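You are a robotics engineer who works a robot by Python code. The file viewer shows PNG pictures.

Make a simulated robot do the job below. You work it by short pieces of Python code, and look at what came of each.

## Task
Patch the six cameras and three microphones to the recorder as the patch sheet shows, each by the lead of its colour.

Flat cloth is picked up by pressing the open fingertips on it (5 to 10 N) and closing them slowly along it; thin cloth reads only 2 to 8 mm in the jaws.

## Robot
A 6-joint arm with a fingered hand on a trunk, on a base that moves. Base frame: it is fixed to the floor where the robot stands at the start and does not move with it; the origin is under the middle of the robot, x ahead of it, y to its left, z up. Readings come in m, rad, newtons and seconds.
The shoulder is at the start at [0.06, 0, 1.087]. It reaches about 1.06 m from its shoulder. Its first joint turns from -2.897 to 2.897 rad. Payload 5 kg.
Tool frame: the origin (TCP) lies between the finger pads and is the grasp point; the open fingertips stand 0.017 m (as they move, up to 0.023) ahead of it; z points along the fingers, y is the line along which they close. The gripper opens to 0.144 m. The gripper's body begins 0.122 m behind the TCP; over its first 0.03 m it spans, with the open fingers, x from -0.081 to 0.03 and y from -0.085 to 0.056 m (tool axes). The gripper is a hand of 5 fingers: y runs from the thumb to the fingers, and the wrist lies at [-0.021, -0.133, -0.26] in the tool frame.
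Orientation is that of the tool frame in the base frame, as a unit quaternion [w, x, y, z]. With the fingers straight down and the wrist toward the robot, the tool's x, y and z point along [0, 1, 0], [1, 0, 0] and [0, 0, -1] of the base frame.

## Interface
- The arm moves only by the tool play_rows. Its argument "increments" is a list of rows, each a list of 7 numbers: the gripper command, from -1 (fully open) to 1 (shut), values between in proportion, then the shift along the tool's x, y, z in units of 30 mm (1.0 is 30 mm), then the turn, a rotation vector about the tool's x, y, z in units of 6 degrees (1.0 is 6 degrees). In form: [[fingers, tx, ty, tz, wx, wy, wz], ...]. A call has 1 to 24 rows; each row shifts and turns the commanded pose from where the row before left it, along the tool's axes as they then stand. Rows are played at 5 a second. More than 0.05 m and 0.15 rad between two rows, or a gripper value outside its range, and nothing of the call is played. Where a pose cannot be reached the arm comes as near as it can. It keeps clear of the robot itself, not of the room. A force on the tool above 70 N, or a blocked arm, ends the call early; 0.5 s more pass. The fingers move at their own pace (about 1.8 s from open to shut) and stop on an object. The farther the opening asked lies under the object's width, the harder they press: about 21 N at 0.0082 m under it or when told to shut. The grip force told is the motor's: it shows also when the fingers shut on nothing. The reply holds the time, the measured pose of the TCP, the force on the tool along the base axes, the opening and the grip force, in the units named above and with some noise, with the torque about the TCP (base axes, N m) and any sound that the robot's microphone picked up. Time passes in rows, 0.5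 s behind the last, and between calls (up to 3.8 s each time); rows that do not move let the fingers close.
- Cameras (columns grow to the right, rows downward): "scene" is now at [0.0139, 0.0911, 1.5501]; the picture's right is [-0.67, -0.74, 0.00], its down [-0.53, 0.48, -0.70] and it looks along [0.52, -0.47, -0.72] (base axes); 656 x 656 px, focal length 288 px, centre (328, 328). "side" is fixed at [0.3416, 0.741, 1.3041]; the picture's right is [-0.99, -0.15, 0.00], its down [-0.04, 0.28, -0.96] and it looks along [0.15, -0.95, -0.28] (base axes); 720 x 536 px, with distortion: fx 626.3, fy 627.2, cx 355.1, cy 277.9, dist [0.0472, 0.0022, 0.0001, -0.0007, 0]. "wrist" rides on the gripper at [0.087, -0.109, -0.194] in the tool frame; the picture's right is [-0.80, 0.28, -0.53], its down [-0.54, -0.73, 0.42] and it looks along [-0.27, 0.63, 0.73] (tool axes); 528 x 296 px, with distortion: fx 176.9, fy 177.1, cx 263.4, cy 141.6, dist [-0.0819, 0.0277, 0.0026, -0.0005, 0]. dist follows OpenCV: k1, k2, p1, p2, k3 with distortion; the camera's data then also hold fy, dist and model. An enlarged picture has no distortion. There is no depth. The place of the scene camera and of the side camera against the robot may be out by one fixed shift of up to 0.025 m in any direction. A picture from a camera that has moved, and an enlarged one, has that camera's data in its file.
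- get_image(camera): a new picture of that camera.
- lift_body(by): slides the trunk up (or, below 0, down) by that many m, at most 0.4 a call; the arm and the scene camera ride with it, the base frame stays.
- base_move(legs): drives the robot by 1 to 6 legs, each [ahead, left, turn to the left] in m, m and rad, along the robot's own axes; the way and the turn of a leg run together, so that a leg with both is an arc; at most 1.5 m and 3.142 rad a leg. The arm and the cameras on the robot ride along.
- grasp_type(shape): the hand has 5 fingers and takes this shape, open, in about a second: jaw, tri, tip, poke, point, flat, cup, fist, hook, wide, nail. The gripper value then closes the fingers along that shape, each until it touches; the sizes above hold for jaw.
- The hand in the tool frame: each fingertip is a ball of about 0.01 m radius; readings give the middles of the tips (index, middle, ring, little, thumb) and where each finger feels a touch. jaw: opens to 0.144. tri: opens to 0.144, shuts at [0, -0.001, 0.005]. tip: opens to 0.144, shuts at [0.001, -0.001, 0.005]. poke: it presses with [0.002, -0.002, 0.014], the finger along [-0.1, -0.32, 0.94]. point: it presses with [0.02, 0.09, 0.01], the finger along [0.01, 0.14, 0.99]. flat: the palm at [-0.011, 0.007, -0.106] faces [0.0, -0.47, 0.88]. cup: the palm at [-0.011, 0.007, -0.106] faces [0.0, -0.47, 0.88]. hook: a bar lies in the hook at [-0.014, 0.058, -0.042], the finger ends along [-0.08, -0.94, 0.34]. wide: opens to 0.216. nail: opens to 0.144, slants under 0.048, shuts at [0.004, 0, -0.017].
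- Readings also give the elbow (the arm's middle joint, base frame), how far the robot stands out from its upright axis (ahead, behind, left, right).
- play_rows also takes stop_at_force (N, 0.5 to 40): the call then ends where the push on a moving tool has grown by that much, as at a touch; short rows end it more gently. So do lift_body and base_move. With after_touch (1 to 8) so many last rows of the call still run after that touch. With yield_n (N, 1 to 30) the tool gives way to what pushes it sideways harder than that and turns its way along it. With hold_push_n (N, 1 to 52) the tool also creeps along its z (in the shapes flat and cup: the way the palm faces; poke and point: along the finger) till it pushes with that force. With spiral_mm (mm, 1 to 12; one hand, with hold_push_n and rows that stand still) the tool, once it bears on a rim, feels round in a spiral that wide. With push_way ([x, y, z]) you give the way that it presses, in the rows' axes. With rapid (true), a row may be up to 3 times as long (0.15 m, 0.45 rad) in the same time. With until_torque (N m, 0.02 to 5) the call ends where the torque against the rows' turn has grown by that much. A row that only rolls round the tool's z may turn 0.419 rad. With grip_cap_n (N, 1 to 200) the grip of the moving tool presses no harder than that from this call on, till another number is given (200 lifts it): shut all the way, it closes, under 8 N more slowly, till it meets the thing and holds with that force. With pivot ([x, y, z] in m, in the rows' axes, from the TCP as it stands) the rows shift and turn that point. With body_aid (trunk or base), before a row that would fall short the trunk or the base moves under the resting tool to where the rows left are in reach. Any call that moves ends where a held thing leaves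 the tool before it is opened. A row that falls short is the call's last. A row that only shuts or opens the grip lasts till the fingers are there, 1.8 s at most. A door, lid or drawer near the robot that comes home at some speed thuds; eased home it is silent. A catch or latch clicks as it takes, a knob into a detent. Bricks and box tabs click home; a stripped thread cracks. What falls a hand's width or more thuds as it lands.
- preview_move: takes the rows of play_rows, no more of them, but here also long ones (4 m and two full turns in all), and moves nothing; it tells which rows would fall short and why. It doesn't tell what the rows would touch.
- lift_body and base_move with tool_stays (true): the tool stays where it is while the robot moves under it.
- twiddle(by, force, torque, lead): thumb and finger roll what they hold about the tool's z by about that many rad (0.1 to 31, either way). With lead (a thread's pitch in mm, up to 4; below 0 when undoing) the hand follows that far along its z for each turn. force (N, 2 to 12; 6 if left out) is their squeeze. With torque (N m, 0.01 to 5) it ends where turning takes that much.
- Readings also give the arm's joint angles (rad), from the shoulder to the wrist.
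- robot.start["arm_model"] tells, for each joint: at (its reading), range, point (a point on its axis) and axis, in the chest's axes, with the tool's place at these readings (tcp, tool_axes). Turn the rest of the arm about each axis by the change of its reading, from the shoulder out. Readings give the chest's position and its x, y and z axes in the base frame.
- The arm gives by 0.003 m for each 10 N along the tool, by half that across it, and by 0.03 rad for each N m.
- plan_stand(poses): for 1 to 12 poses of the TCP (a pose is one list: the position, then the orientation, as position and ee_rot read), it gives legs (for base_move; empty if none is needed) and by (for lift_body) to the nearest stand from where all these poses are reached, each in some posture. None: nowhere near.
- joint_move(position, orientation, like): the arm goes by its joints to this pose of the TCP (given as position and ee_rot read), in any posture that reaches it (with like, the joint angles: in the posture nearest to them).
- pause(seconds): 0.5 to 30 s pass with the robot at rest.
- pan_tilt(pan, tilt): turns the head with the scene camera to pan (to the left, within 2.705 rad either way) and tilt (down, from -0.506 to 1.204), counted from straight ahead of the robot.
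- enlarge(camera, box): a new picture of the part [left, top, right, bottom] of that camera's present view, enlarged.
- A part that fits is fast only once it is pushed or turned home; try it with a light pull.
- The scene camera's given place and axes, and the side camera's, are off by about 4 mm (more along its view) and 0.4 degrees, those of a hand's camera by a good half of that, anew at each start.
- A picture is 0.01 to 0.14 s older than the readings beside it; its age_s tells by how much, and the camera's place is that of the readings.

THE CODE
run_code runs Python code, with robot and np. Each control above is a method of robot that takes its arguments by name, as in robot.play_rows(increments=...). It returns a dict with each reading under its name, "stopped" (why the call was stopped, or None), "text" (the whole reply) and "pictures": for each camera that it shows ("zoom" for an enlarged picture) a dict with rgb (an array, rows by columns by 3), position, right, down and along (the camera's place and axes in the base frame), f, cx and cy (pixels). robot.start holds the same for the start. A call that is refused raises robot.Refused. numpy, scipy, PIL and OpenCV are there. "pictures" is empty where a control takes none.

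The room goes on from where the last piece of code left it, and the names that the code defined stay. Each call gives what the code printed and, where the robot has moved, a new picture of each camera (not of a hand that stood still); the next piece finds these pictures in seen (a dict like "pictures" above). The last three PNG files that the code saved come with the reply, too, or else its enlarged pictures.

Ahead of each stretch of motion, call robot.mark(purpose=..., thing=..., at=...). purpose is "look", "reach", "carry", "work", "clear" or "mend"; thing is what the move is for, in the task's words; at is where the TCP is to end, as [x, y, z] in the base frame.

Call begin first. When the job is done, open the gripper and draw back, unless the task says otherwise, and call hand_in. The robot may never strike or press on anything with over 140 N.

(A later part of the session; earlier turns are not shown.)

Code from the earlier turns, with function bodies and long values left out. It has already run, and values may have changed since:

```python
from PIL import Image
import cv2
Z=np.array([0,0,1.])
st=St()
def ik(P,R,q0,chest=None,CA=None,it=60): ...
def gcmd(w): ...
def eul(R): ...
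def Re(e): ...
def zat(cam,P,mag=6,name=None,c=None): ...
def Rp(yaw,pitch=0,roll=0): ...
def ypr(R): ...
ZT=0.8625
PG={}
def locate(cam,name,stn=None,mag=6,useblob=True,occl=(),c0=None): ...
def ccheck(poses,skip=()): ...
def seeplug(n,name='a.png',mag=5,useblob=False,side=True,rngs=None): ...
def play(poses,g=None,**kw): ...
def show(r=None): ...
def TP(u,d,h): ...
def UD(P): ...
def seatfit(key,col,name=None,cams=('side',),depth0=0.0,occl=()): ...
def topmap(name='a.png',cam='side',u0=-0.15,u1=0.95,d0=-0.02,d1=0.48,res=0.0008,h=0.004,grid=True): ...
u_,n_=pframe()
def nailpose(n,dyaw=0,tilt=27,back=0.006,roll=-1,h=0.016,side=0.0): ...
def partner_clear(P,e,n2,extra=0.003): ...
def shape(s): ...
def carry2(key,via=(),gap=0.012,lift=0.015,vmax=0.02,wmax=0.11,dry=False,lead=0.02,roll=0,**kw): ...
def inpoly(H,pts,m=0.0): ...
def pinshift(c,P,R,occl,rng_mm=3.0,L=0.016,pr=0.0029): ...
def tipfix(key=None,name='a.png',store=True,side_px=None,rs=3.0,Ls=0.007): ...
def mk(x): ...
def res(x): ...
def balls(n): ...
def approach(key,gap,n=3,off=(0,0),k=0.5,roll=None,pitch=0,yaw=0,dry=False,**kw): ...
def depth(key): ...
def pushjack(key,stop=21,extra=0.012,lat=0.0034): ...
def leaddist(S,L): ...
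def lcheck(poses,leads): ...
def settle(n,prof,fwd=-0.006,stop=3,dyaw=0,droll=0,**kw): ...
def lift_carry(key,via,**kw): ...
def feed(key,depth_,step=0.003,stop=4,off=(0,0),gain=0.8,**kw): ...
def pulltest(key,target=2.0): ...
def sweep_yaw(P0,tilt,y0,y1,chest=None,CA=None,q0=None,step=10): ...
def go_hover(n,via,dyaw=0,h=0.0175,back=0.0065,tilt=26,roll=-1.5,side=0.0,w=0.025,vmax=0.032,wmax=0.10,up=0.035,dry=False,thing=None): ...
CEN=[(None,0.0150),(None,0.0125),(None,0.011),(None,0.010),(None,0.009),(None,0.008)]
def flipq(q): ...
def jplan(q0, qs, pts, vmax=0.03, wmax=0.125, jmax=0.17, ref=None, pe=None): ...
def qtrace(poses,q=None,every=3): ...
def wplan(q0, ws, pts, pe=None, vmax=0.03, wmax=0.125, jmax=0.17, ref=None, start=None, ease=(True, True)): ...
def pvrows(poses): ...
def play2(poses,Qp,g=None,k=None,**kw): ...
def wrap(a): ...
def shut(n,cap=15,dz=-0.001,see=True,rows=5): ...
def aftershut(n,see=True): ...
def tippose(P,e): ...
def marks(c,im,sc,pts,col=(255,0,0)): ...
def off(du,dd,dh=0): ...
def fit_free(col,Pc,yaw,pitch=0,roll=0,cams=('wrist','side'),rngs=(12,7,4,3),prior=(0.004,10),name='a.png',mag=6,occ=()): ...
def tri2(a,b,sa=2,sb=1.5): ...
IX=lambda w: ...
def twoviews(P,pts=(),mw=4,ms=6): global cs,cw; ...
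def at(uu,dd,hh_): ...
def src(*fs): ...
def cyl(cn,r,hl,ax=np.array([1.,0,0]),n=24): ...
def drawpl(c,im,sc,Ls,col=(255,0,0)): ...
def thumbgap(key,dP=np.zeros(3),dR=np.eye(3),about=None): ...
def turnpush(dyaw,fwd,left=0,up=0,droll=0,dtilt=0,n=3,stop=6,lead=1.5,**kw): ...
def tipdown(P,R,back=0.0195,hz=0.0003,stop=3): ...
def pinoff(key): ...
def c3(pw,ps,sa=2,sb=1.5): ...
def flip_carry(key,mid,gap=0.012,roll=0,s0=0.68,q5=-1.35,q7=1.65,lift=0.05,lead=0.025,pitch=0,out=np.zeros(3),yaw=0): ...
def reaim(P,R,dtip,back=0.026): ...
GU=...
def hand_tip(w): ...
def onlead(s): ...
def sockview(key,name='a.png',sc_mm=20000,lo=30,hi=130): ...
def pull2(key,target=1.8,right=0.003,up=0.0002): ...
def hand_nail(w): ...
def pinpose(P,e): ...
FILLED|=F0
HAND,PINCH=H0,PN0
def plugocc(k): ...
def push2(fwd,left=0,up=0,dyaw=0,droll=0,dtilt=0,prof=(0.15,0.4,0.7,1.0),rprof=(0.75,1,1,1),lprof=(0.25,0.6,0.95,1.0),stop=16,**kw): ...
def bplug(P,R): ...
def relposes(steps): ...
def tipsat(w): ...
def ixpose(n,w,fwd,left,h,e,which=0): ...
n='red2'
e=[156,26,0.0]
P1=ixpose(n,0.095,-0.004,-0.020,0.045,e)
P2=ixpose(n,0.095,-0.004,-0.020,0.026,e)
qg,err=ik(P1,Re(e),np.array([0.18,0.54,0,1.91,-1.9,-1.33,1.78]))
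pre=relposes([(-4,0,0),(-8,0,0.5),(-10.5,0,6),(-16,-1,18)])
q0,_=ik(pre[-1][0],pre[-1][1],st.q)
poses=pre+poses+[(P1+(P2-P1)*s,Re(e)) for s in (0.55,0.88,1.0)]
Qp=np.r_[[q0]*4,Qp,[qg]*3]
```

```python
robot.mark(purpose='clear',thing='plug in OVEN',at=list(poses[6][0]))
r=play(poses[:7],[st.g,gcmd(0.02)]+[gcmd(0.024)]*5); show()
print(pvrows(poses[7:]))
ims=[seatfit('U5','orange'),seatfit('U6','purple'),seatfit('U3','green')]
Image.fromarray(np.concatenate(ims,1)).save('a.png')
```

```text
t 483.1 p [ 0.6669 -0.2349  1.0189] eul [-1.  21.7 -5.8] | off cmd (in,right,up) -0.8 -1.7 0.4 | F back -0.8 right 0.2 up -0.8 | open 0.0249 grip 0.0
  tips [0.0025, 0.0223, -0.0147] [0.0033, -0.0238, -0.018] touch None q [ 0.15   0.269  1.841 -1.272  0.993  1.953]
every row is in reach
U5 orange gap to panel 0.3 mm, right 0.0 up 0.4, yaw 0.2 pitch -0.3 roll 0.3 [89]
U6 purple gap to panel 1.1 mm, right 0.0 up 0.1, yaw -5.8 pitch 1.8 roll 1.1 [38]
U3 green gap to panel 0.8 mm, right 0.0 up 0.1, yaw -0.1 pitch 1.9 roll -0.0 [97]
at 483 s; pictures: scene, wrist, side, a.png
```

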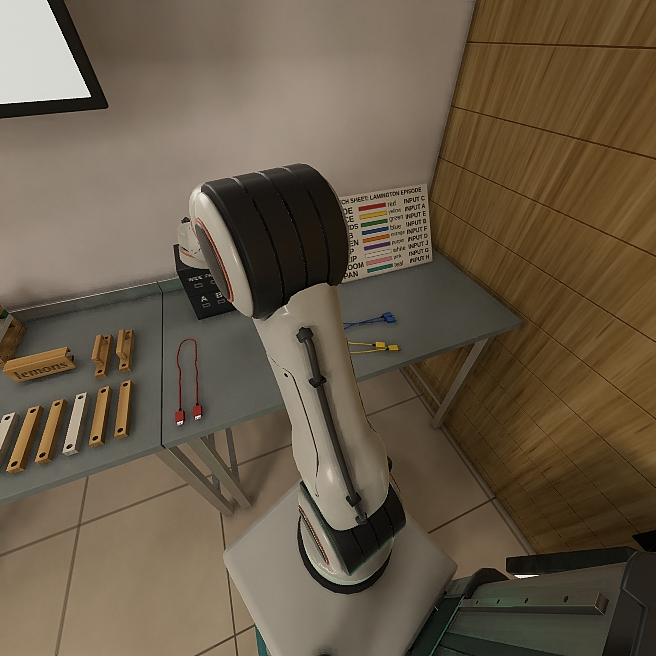

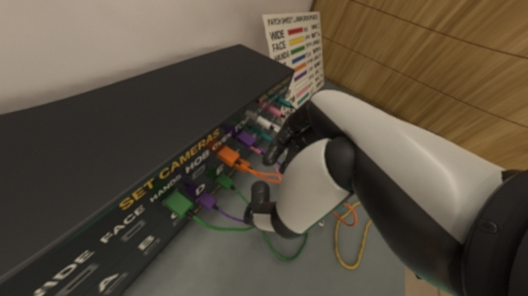

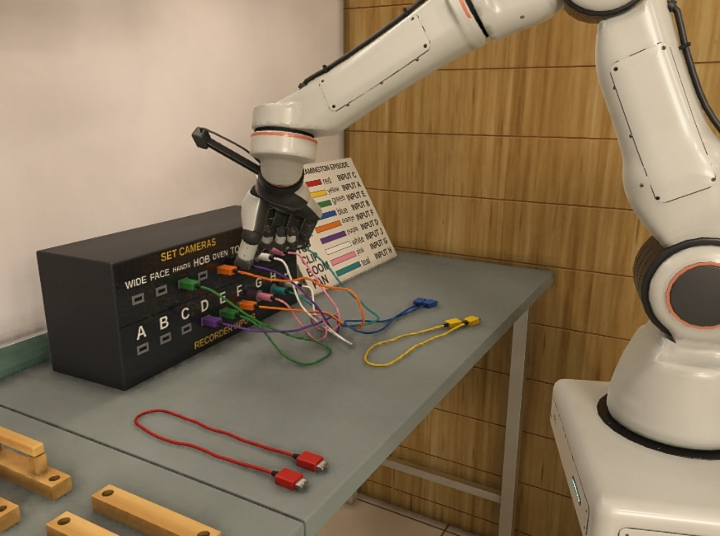

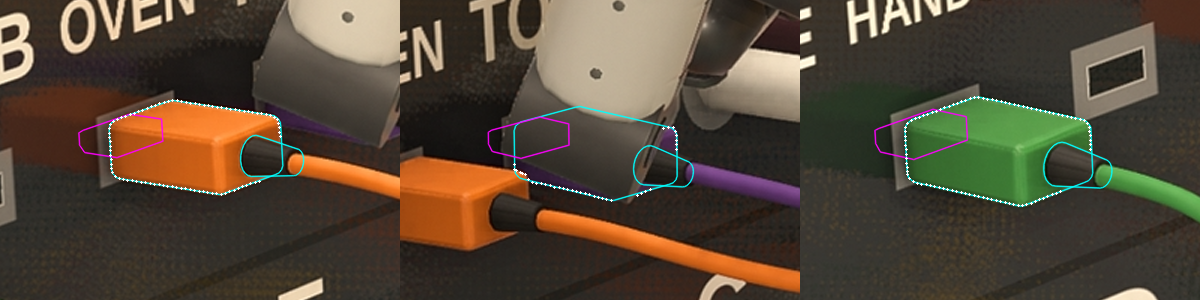

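```python
rest_=poses[7:]; gs=[gcmd(0.024)]*8+[gcmd(w) for w in np.linspace(0.035,0.095,7)]+[gcmd(0.095)]*(len(rest_)-15)
robot.mark(purpose='reach',thing='red lead, first plug',at=list(rest_[-1][0]))
r=play(rest_,gs); show(); print('off plan',np.abs(st.q-Qp[-1]).max().round(2))
ims=[seatfit('U5','orange'),seatfit('U6','purple'),seatfit('U3','green'),seatfit('L4','purple'),seatfit('L5','green'),seatfit('L6','orange')]
Image.fromarray(np.concatenate([np.concatenate(ims[:3],1),np.concatenate(ims[3:],1)],0)).save('b.png')
seeplug('red2'); seeplug('red1',name='c.png')
```

```text
t 488.2 p [0.48   0.059  0.8895] eul [155.8  25.9   0.1] | off cmd (in,right,up) -1.3 -1.0 0.5 | F back 1.1 right -1.0 up -0.4 | open 0.0953 grip 0.1
  tips [-0.0003, 0.0578, 0.0058] [0.0002, -0.0582, 0.0043] touch None q [ 0.237  0.452  1.934 -1.957 -1.415  1.848]
off plan 0.04
U5 orange gap to panel 0.3 mm, right 0.0 up 0.3, yaw 0.3 pitch -0.3 roll 0.4 [89]
U6 purple gap to panel 0.0 mm, right 0.0 up -0.0, yaw 0.2 pitch 2.9 roll 0.6 [85]
U3 green gap to panel 0.8 mm, right 0.0 up 0.1, yaw -0.0 pitch 1.9 roll -0.0 [97]
L4 purple gap to panel 0.4 mm, right 0.0 up 0.2, yaw 0.3 pitch 0.3 roll 0.9 [92]
L5 green gap to panel 0.2 mm, right 0.0 up 0.0, yaw -0.9 pitch 1.3 roll 0.6 [84]
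L6 orange gap to panel 2.2 mm, right 0.0 up 0.5, yaw 9.3 pitch 0.5 roll 0.2 [85]
red2 moved [-0.3  0.5 -0. ] yaw 158.1 pts 93 err 0.15
   index ball from plug middle (fwd,left,over table) [ -2.5 -20.5  24.4]
   thumb ball from plug middle (fwd,left,over table) [ 1.8 95.4 26.1]
red1 moved [-0.2  0.6 -0. ] yaw 157.8 pts 26 err 0.12
   index ball from plug middle (fwd,left,over table) [-2.5 21.5 24.4]
   thumb ball from plug middle (fwd,left,over table) [  1.2 137.4  26.1]
at 488 s; pictures: scene, wrist, side, b.png, a.png, c.png
```

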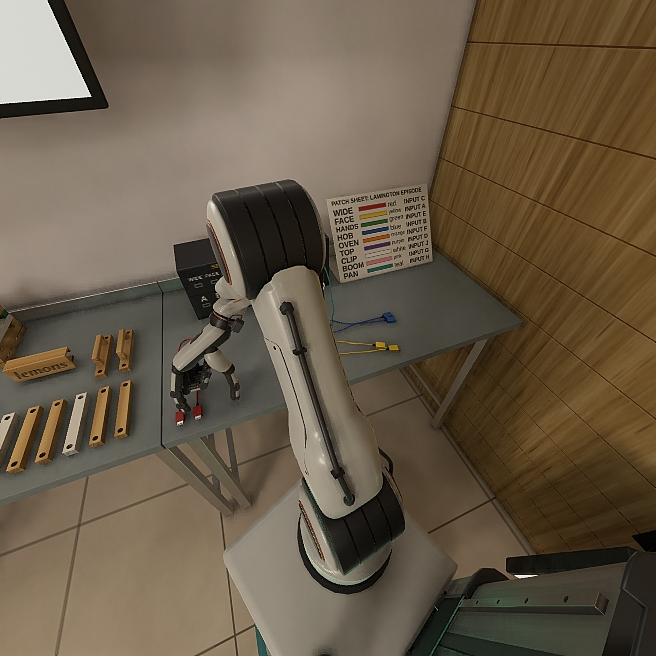

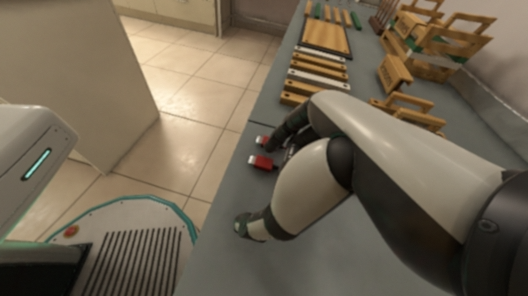

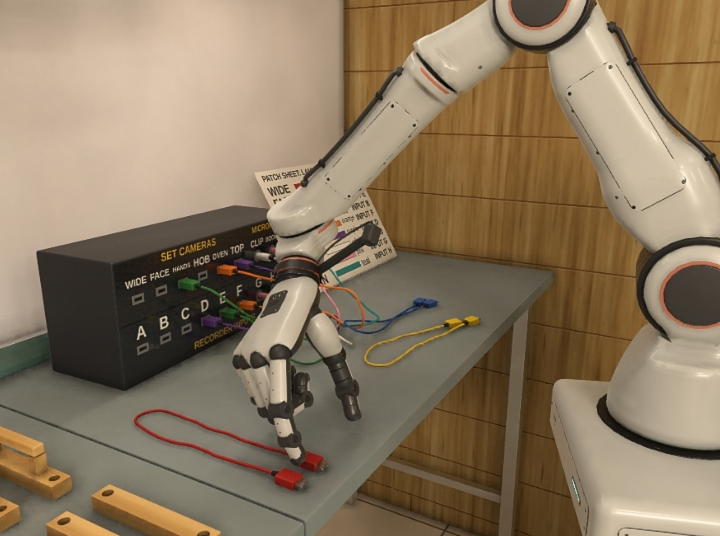

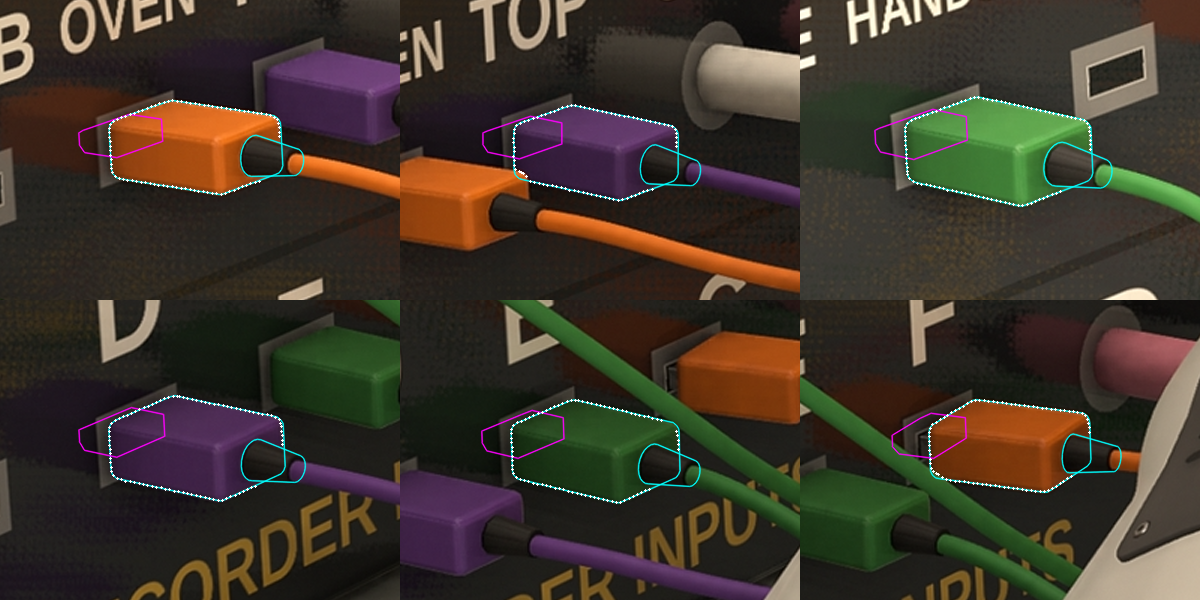

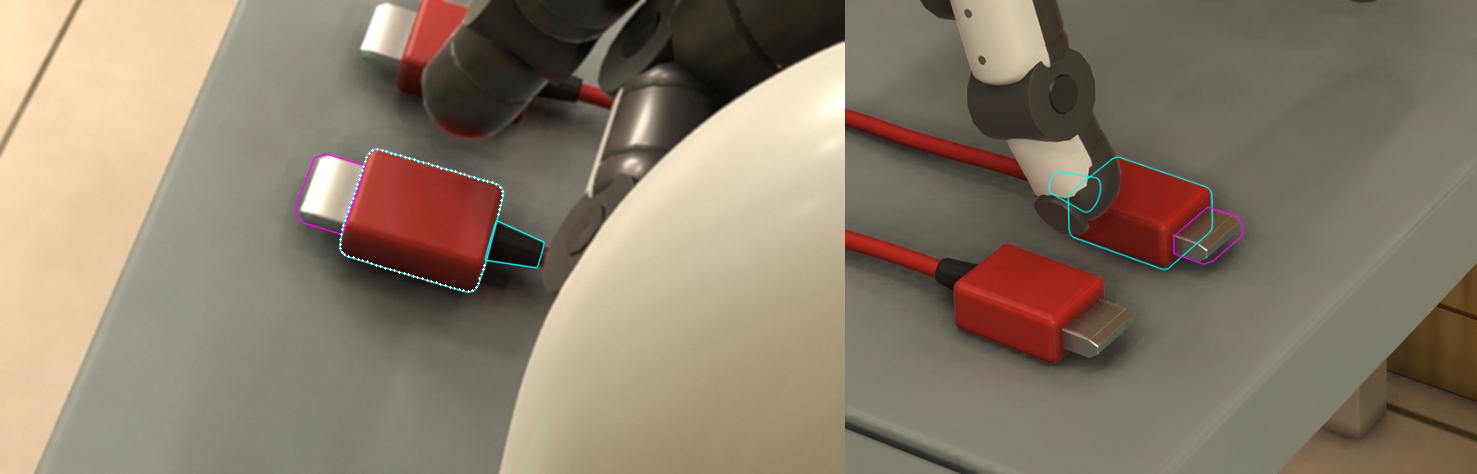

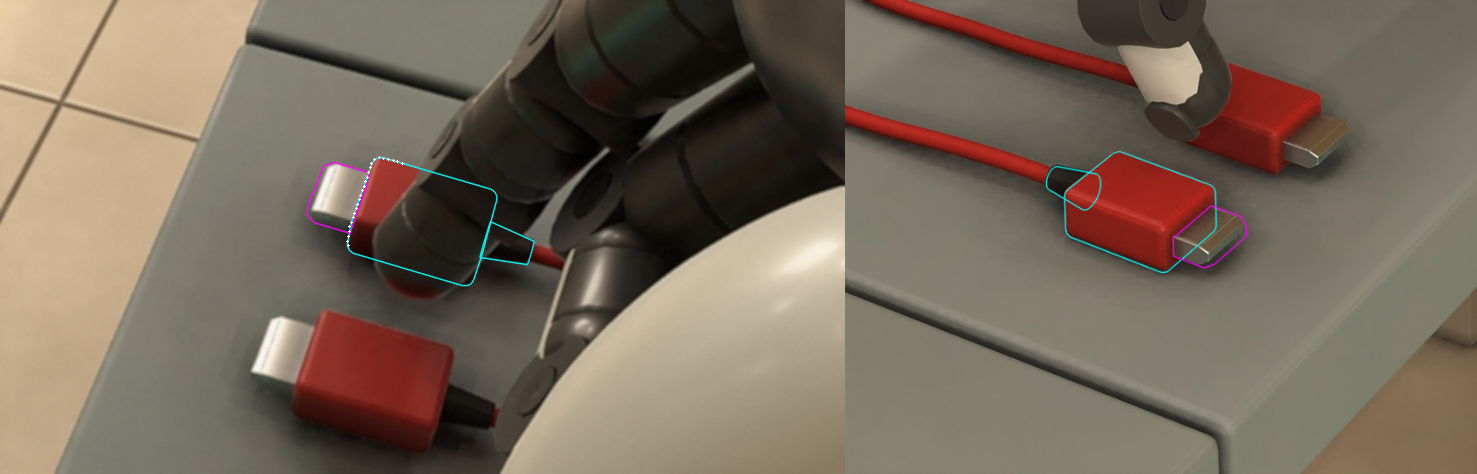

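```python
def tipsat(w):
    W=[0.0068,0.0266,0.0597,0.085,0.0953,0.1045]
    ix=np.array([[0.0046,0.0133,-0.0156],[0.0033,0.024,-0.0156],[-0.0002,0.0403,-0.0062],[-0.0003,0.0527,0.0038],[-0.0003,0.0578,0.0058],[-0.0001,0.0626,0.0063]])
    th=np.array([[0.0026,-0.0152,-0.018],[0.003,-0.0243,-0.0175],[-0.0002,-0.0405,-0.0067],[0,-0.053,0.0028],[0.0002,-0.0582,0.0043],[-0.0006,-0.0644,0.0037]])
    return np.array([np.interp(w,W,ix[:,i]) for i in range(3)]),np.array([np.interp(w,W,th[:,i]) for i in range(3)])
tab=[(.095,-2,-20,19,0.5),(.095,-2,-19,15,1),(.095,-2,-17,13,1.3),(.085,-2.5,-14,13,1.3),(.075,-3,-11,13.3,1.3),(.065,-3.5,-8,13.5,1.0),(.055,-4,-5.5,13.5,0.6),(.045,-5,-3.5,13.8,0.2),(.035,-6,-2.5,14.5,-0.5),(.026,-7.5,-4.5,16,-1.3)]
err=st.p-st.cp; poses=[]; gs=[]
for w,f,l,h,ro in tab:
    e=[156,26,ro]; poses.append((ixpose('red2',w,f/1000,l/1000,h/1000,e)-err*0.6,Re(e))); gs.append(gcmd(w))
print([round(np.linalg.norm(a[0]-b[0])*1000,1) for a,b in zip(poses[:-1],poses[1:])])
robot.mark(purpose='reach',thing='red lead, first plug: slide it clear of its partner and straddle it',at=list(poses[-1][0]))
r=play(poses,gs,stop_at_force=7); show()
Pc,y=PG['red2']; PG['red2']=[Pc+Rp(y)@[0,0.016,0],y+3]
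seeplug('red2',useblob=False)
```

```text
[np.float64(3.7), np.float64(2.6), np.float64(2.7), np.float64(4.0), np.float64(4.3), np.float64(4.4), np.float64(4.3), np.float64(4.9), np.float64(7.0)]
STOPPED: stopped in row 6: the force on the tool changed by as much as was asked; the commanded pose now lies on the ro
t 490.0 p [0.4818 0.0591 0.8778] eul [155.9  25.7   0.8] | off cmd (in,right,up) 0.4 -0.9 1.4 | F back -0.5 right -0.5 up -0.4 | open 0.0702 grip 3.0
  tips [0.0004, 0.0431, 0.0013] [0.0015, -0.0445, 0.0014] touch None q [ 0.227  0.476  1.929 -1.97  -1.389  1.833]
red2 moved [2.6 3.9 0. ] yaw 162.8 pts 88 err 0.14
   index ball from plug middle (fwd,left,over table) [ -5.1 -17.6  16.6]
   thumb ball from plug middle (fwd,left,over table) [ 5.9 69.3 18. ]
at 490 s; pictures: scene, wrist, side, a.png
```

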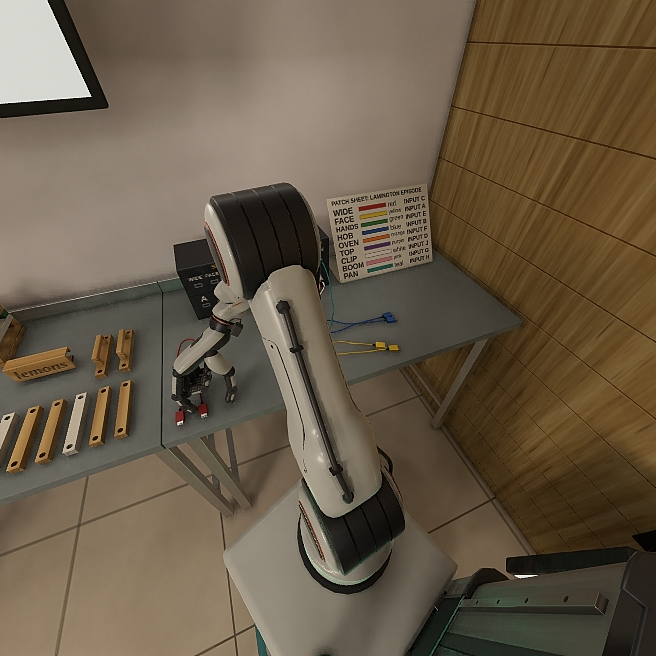

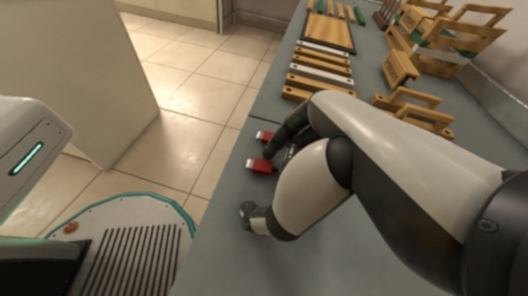

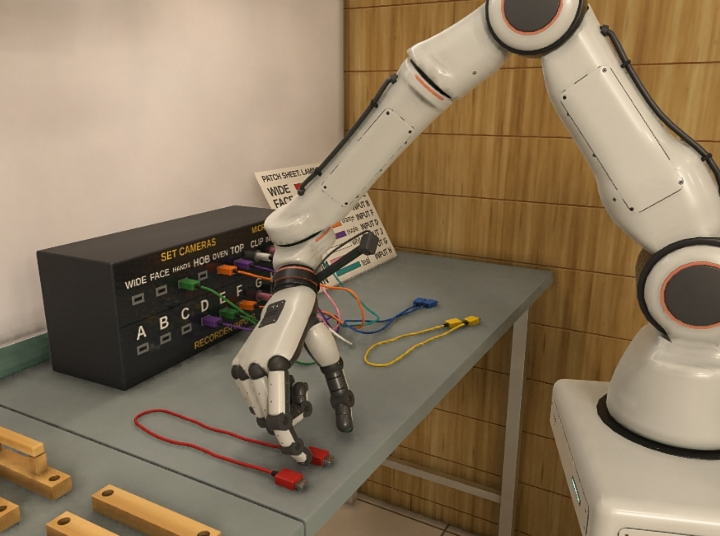

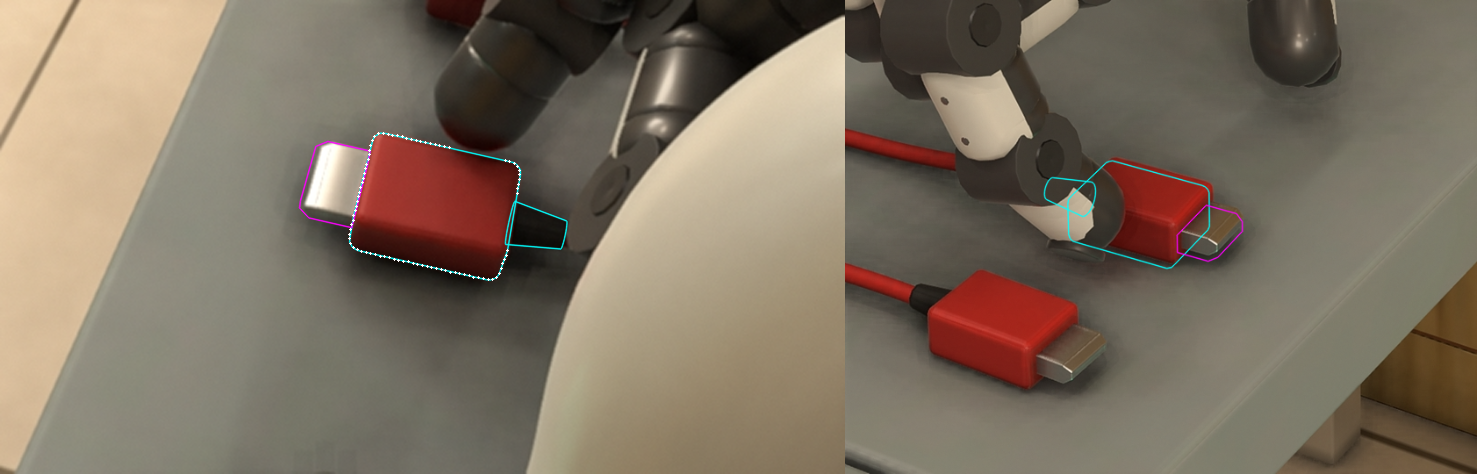

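```python
Pc,R=fit_free('red',PG['red2'][0],PG['red2'][1],0,0,name='b.png'); print(UD(PG['red1'][0]), 'dist',np.linalg.norm(Pc-PG['red1'][0]))
PG['red2']=[np.r_[Pc[:2],ZT+0.0057],ypr(R)[0]]; print(np.round(np.array(balls('red2'))*1000,1))
```

```text
red centre [-0.0259  0.3502  0.0068] ypr [163.    0.2  -1.5] [107, 82] 0.02
[-0.0804  0.3478  0.006 ] dist 0.054481701920511744
[[ -5.7 -18.6  16.6]
 [  5.5  68.3  18. ]]
at 490 s; pictures: b.png
```

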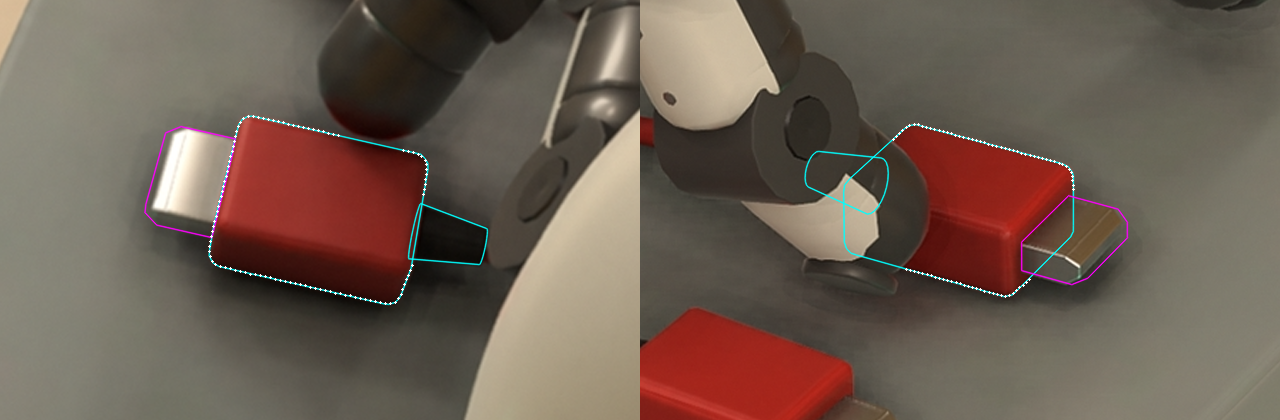

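```python
n='red2'; P,e=nailpose(n,-3,h=0.0175,back=0.0085,tilt=26,roll=-1.5); e0=eul(st.cR); p0=st.cp.copy(); poses=[]
for s,sz in ((0.0,0),(0.15,0),(0.4,0.0),(0.65,0.15),(0.88,0.4),(1,0.7),(1,0.92),(1,1)):
    X=p0+(P-p0)*s; X[2]=p0[2]+(P[2]-p0[2])*sz; poses.append((X,Re(e0+(np.array(e)-e0)*s)))
print(partner_clear(*nailpose(n,-3,h=0.0125,back=0.0085,tilt=26,roll=-1.5),'red1'))
r=play(poses[1:],gcmd(0.026)); show(); seeplug(n)
```

```text
(np.float64(-0.0008050146831645039), 12)
t 491.9 p [0.4908 0.0838 0.8624] eul [159.8  25.6  -1.2] | off cmd (in,right,up) -0.9 -0.7 1.8 | F back 0.5 right -1.2 up 0.8 | open 0.0253 grip 0.1
  tips [0.0039, 0.0229, -0.0164] [0.0035, -0.0236, -0.0184] touch None q [ 0.182  0.538  1.892 -1.937 -1.386  1.784]
red2 moved [-1.  -4.5  0.3] yaw 165.5 pts 77 err 0.11
   index ball from plug middle (fwd,left,over table) [ -8.8 -28.5  19.6]
   thumb ball from plug middle (fwd,left,over table) [-5.  17.9 20.4]
at 492 s; pictures: scene, wrist, side, a.png
```

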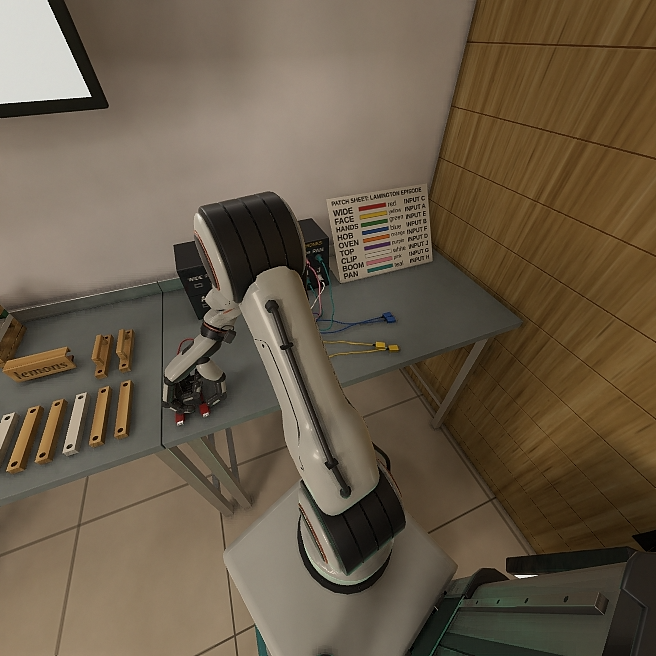

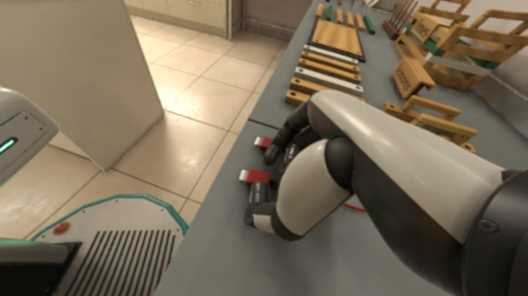

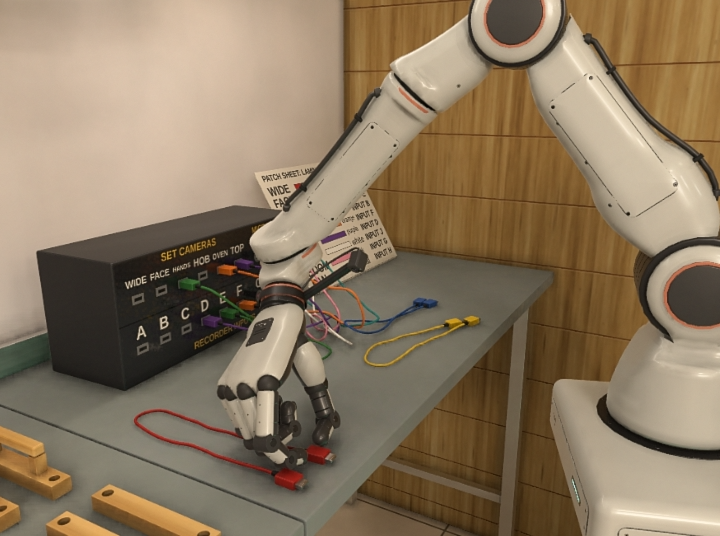

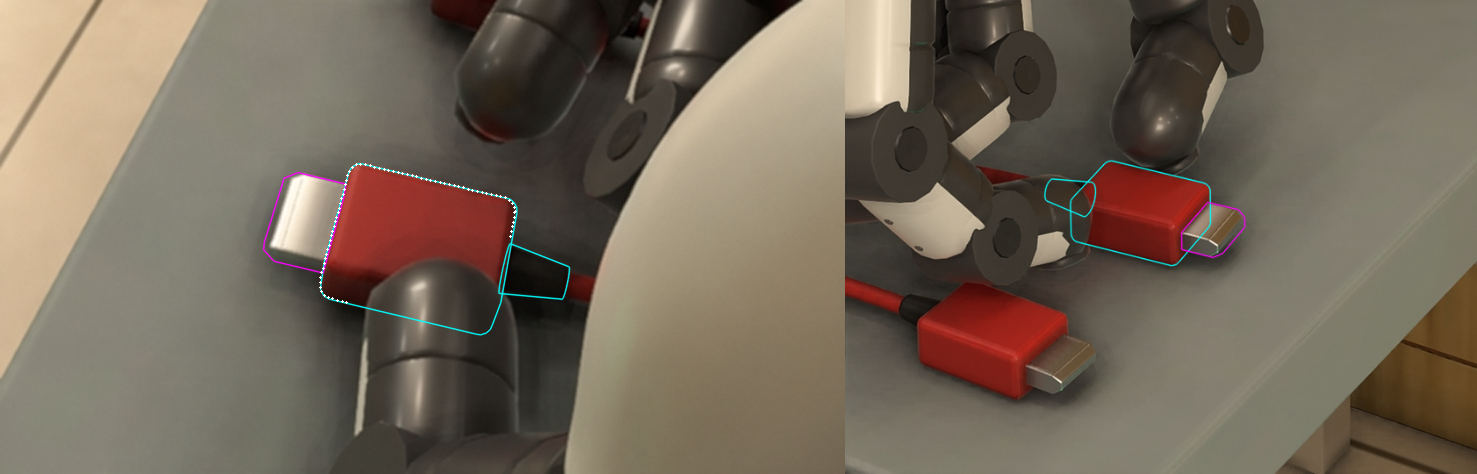

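```python
r=settle(n,[(None,0.0193),(None,0.0175)]+CEN,fwd=-0.0085,dyaw=2.5)
b=balls(n)
if min(b[0][2],b[1][2])<0.014: shut(n)
```

```text
STOPPED: stopped in row 4: the force on the tool changed by as much as was asked; the commanded pose now lies on the ro
t 493.2 p [0.4904 0.0763 0.8591] eul [162.1  25.6  -1.3] | off cmd (in,right,up) -0.8 0.8 -0.1 | F back 0.1 right 0.0 up 0.9 | open 0.0258 grip 0.0
  tips [0.0033, 0.0243, -0.0152] [0.0035, -0.0247, -0.0182] touch None q [ 0.185  0.557  1.866 -1.953 -1.419  1.782]
balls [[-9.6, -22.8, 15.0], [-7.3, 26.3, 16.9]]
at 493 s; pictures: scene, wrist, side
```

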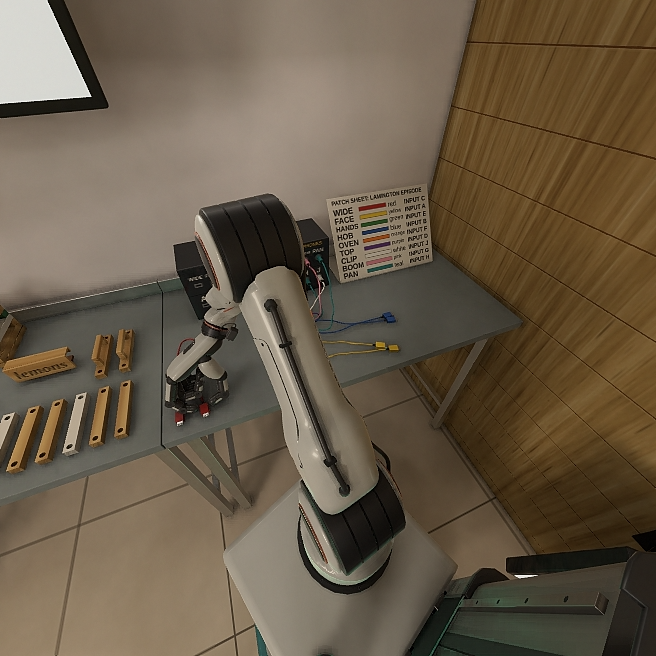

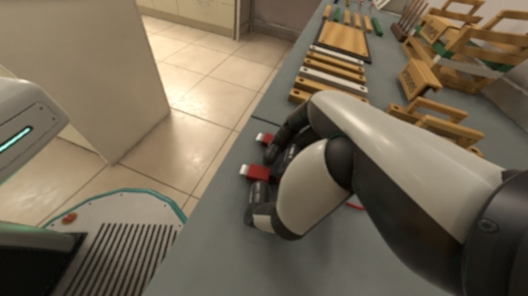

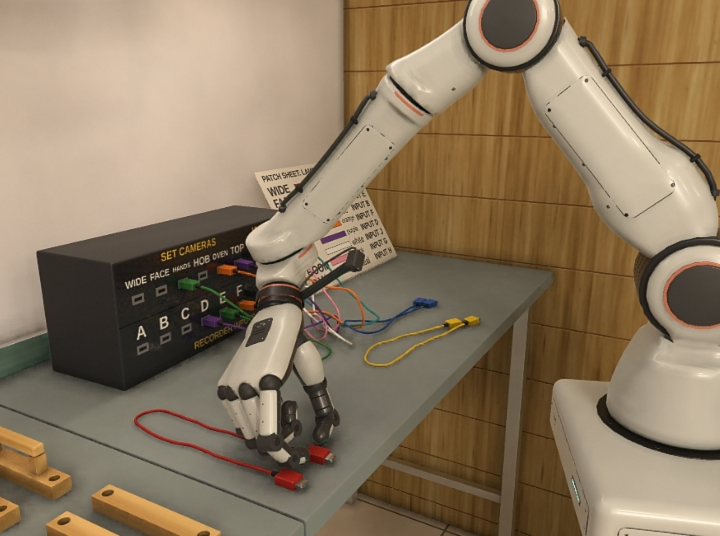

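```python
seeplug(n); 
Image.fromarray(cv2.resize(zat('side',PG[n][0]+Z*0.008+u_*-0.015,10)['rgb'],None,fx=1.4,fy=1.4,interpolation=cv2.INTER_CUBIC)).save('b.png')
Image.fromarray(cv2.resize(zat('scene',PG[n][0]+Z*0.008+u_*-0.015,10)['rgb'],None,fx=1.3,fy=1.3,interpolation=cv2.INTER_CUBIC)).save('c.png')
Pc,R=fit_free('red',PG['red2'][0],PG['red2'][1],0,0,name=None); print(st.wshift)
```

```text
red2 moved [-0.3  0.   0. ] yaw 165.2 pts 82 err 0.15
   index ball from plug middle (fwd,left,over table) [ -9.7 -22.8  15. ]
   thumb ball from plug middle (fwd,left,over table) [-7.7 26.2 16.9]
red centre [-0.0213  0.3496  0.0059] ypr [165.4   0.2  -1.3] [99, 92] 0.02
[ 0.0002 -0.0004  0.0004]
at 493 s; pictures: a.png, b.png, c.png
```

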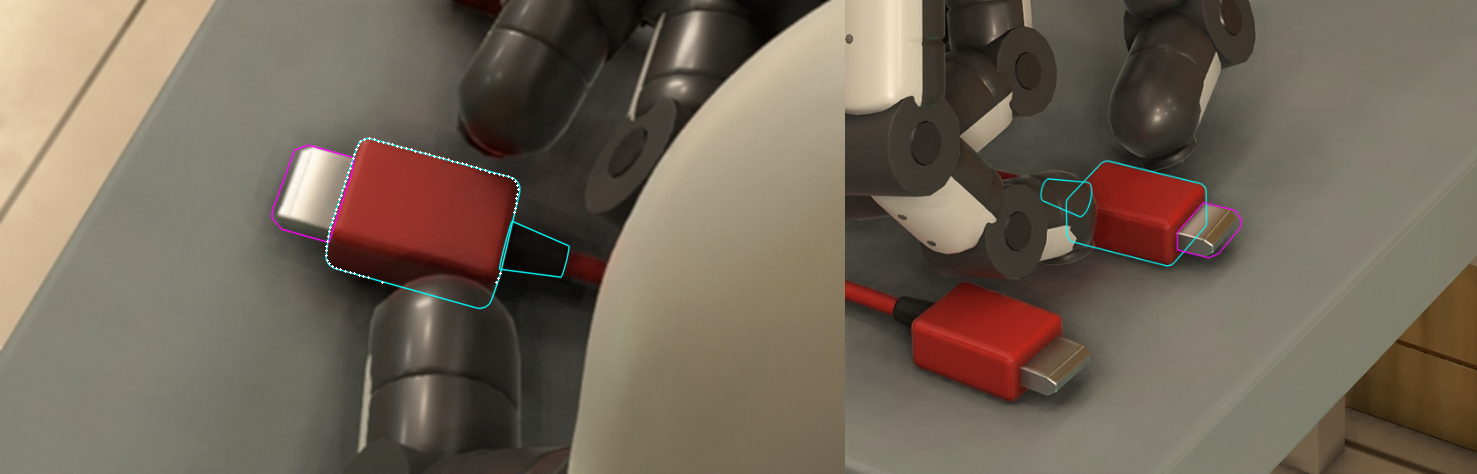

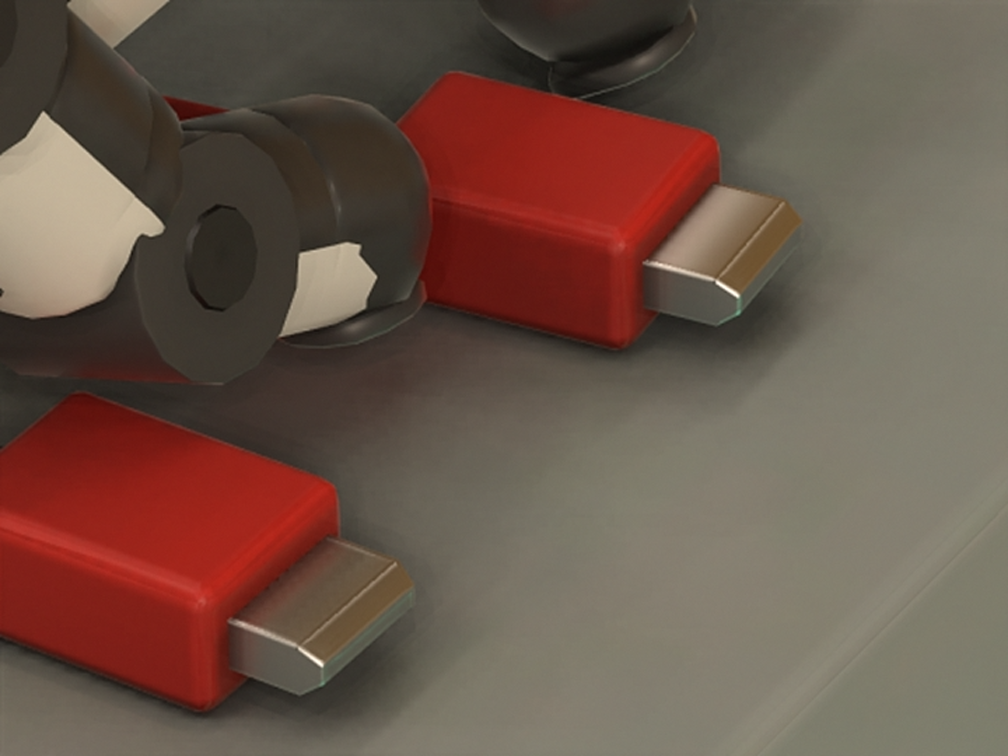

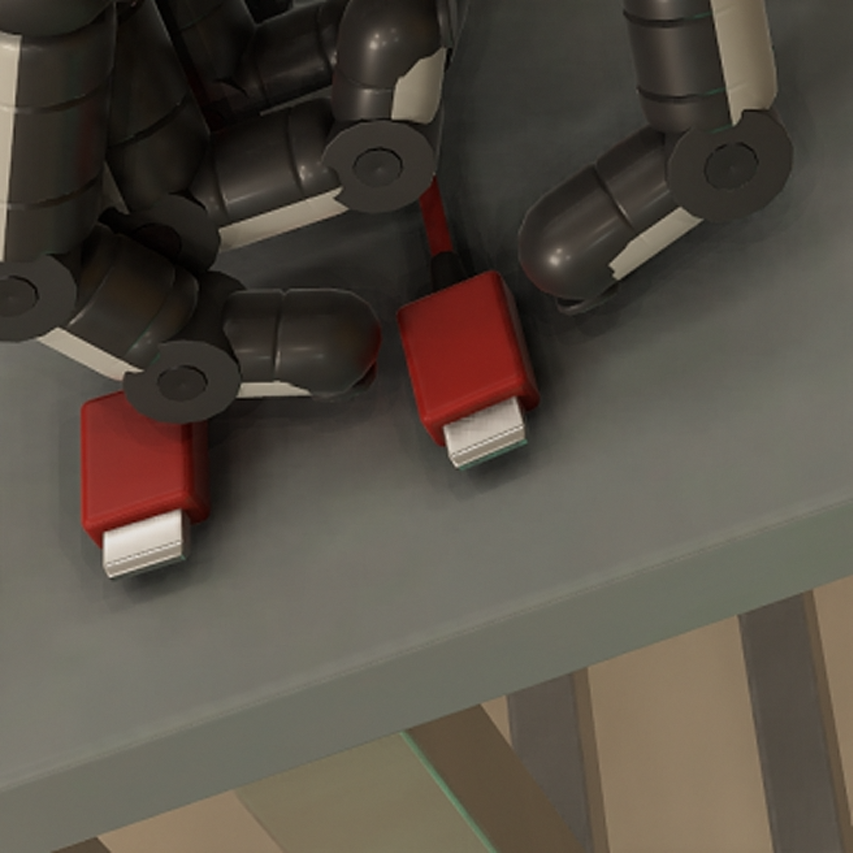

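```python
r=settle(n,CEN[1:],fwd=-0.0082,droll=-1.2,stop=3.5)
b=balls(n)
if min(b[0][2],b[1][2])<0.0138: shut(n)
```

```text
STOPPED: stopped in row 2: the force on the tool changed by as much as was asked; the commanded pose now lies on the ro
t 494.2 p [0.4921 0.0761 0.8596] eul [162.5  25.9  -1.8] | off cmd (in,right,up) 0.9 -0.0 1.5 | F back 0.2 right 0.7 up 0.0 | open 0.0258 grip 0.2
  tips [0.0034, 0.0232, -0.0158] [0.0035, -0.0247, -0.0182] touch None q [ 0.188  0.565  1.859 -1.944 -1.429  1.777]
balls [[-11.5, -21.8, 16.3], [-9.6, 26.1, 17.1]]
at 494 s; pictures: scene, wrist, side
```

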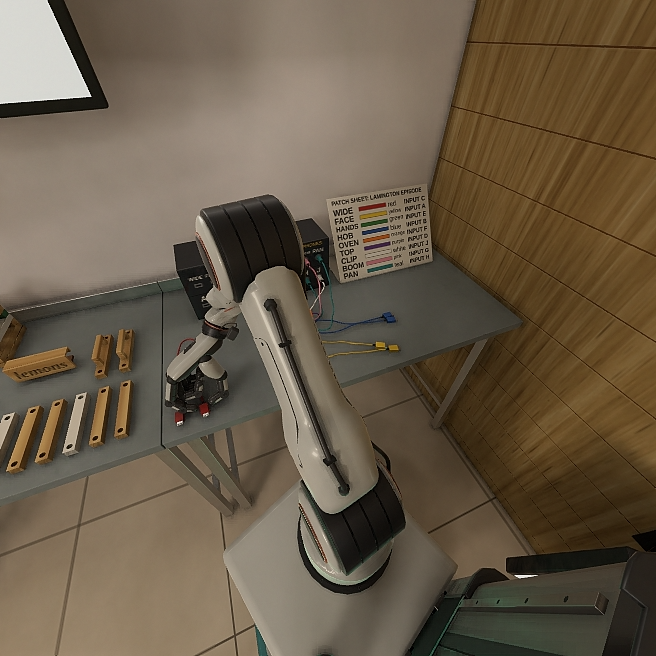

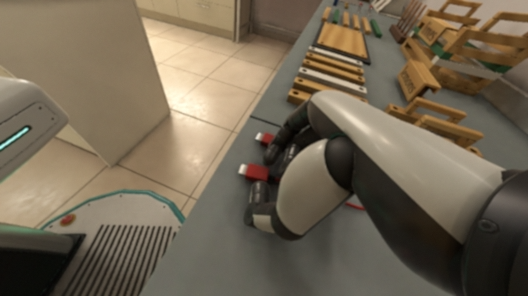

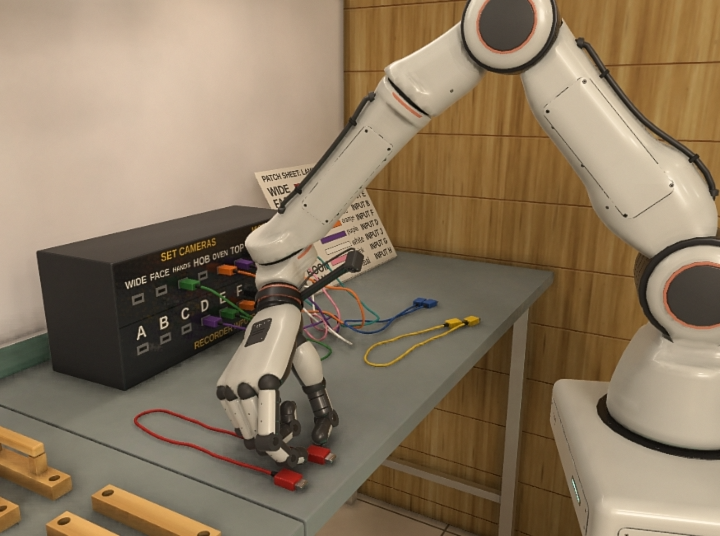

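```python
Image.fromarray(cv2.resize(zat('side',PG[n][0]+Z*0.008+u_*-0.03+n_*0.01,10)['rgb'],None,fx=1.4,fy=1.4,interpolation=cv2.INTER_CUBIC)).save('b.png')
o=locate('side','red1',useblob=False); print(UD(o['Pc']),o['yaw'])
Pc,y=PG['red2']; R2=Rp(y)
for a in (-0.014,0.014): print('red1 near corner in red2 frame',(R2.T@(o['Pc']+Rp(o['yaw'])@[a,0.01,0]-Pc)*1000).round(1))
seeplug(n)
```

```text
[-0.081   0.3474  0.006 ] 157.37840124194878
red1 near corner in red2 frame [-19.5 -47.5   0. ]
red1 near corner in red2 frame [  8.3 -51.3   0. ]
red2 moved [ 0.5 -0.2  0. ] yaw 165.2 pts 84 err 0.21
   index ball from plug middle (fwd,left,over table) [-10.9 -21.9  16.3]
   thumb ball from plug middle (fwd,left,over table) [-9.  26.  17.1]
at 494 s; pictures: b.png, a.png
```

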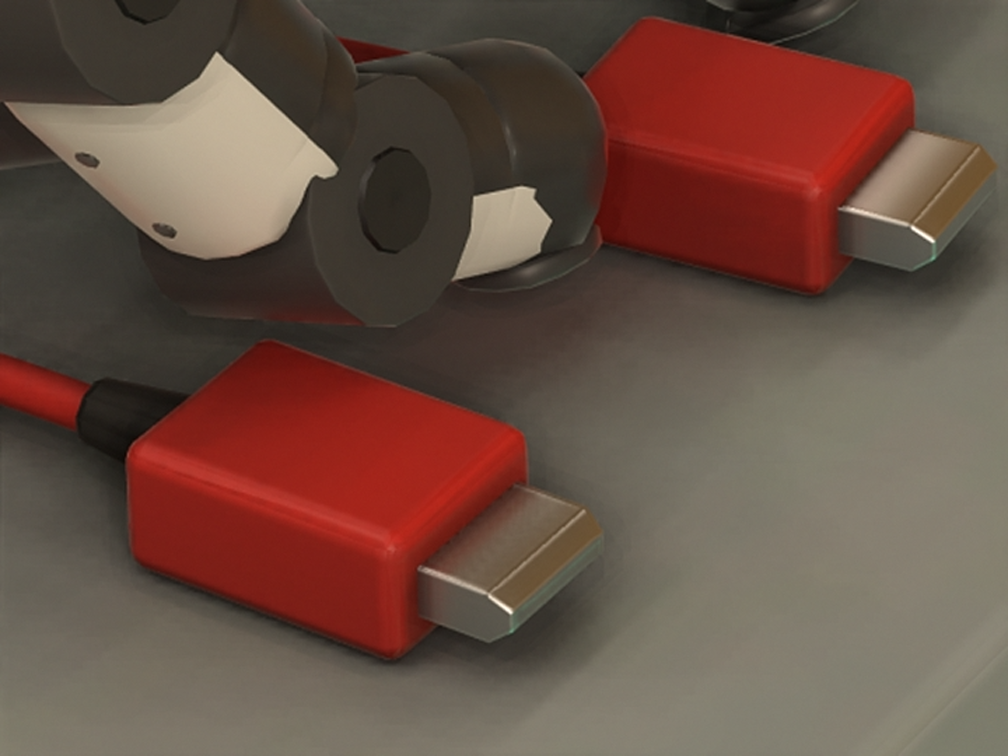

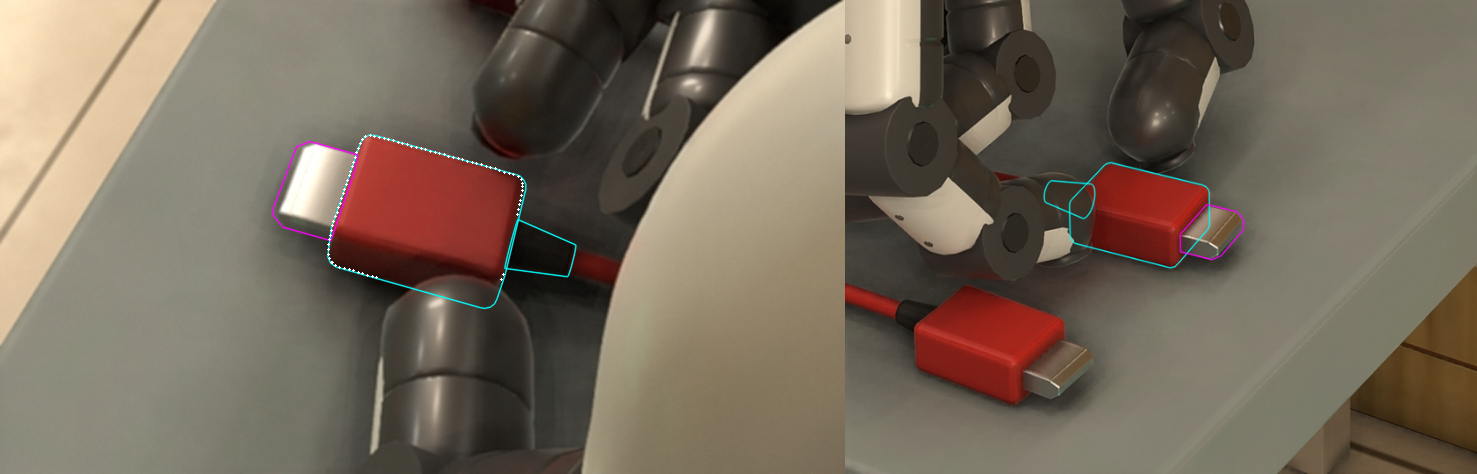

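```python
r=settle(n,[(-0.0195,0.016),(-0.0165,0.0155),(-0.014,0.0145),(-0.014,0.013),(-0.016,0.012),(-0.017,0.011),(-0.017,0.010),(-0.017,0.009)],fwd=-0.008,droll=-0.5,dyaw=1.5,stop=3.5)
Pc,y=PG[n]; PG[n]=[Pc+Rp(y)@[0,0.0045,0],y]; seeplug(n)
```

```text
STOPPED: stopped in row 7: the force on the tool changed by as much as was asked; the commanded pose now lies on the ro
t 496.0 p [0.4889 0.0723 0.8558] eul [163.5  25.6  -2.3] | off cmd (in,right,up) 0.8 -0.1 1.1 | F back 0.2 right -0.0 up 2.2 | open 0.0258 grip 0.0
  tips [0.0034, 0.0232, -0.0158] [0.0023, -0.0243, -0.018] touch [None, None, None, None, [-0.0047, -0.0282, -0.0069]] q [ 0.197  0.574  1.857 -1.948 -1.438  1.758]
balls [[-8.4, -17.4, 12.7], [-8.2, 30.2, 12.5]]
red2 moved [-0.1 -0.1  0. ] yaw 164.6 pts 79 err 0.12
   index ball from plug middle (fwd,left,over table) [ -8.3 -22.1  12.7]
   thumb ball from plug middle (fwd,left,over table) [-8.5 25.5 12.5]
at 496 s; pictures: scene, wrist, side, a.png
```

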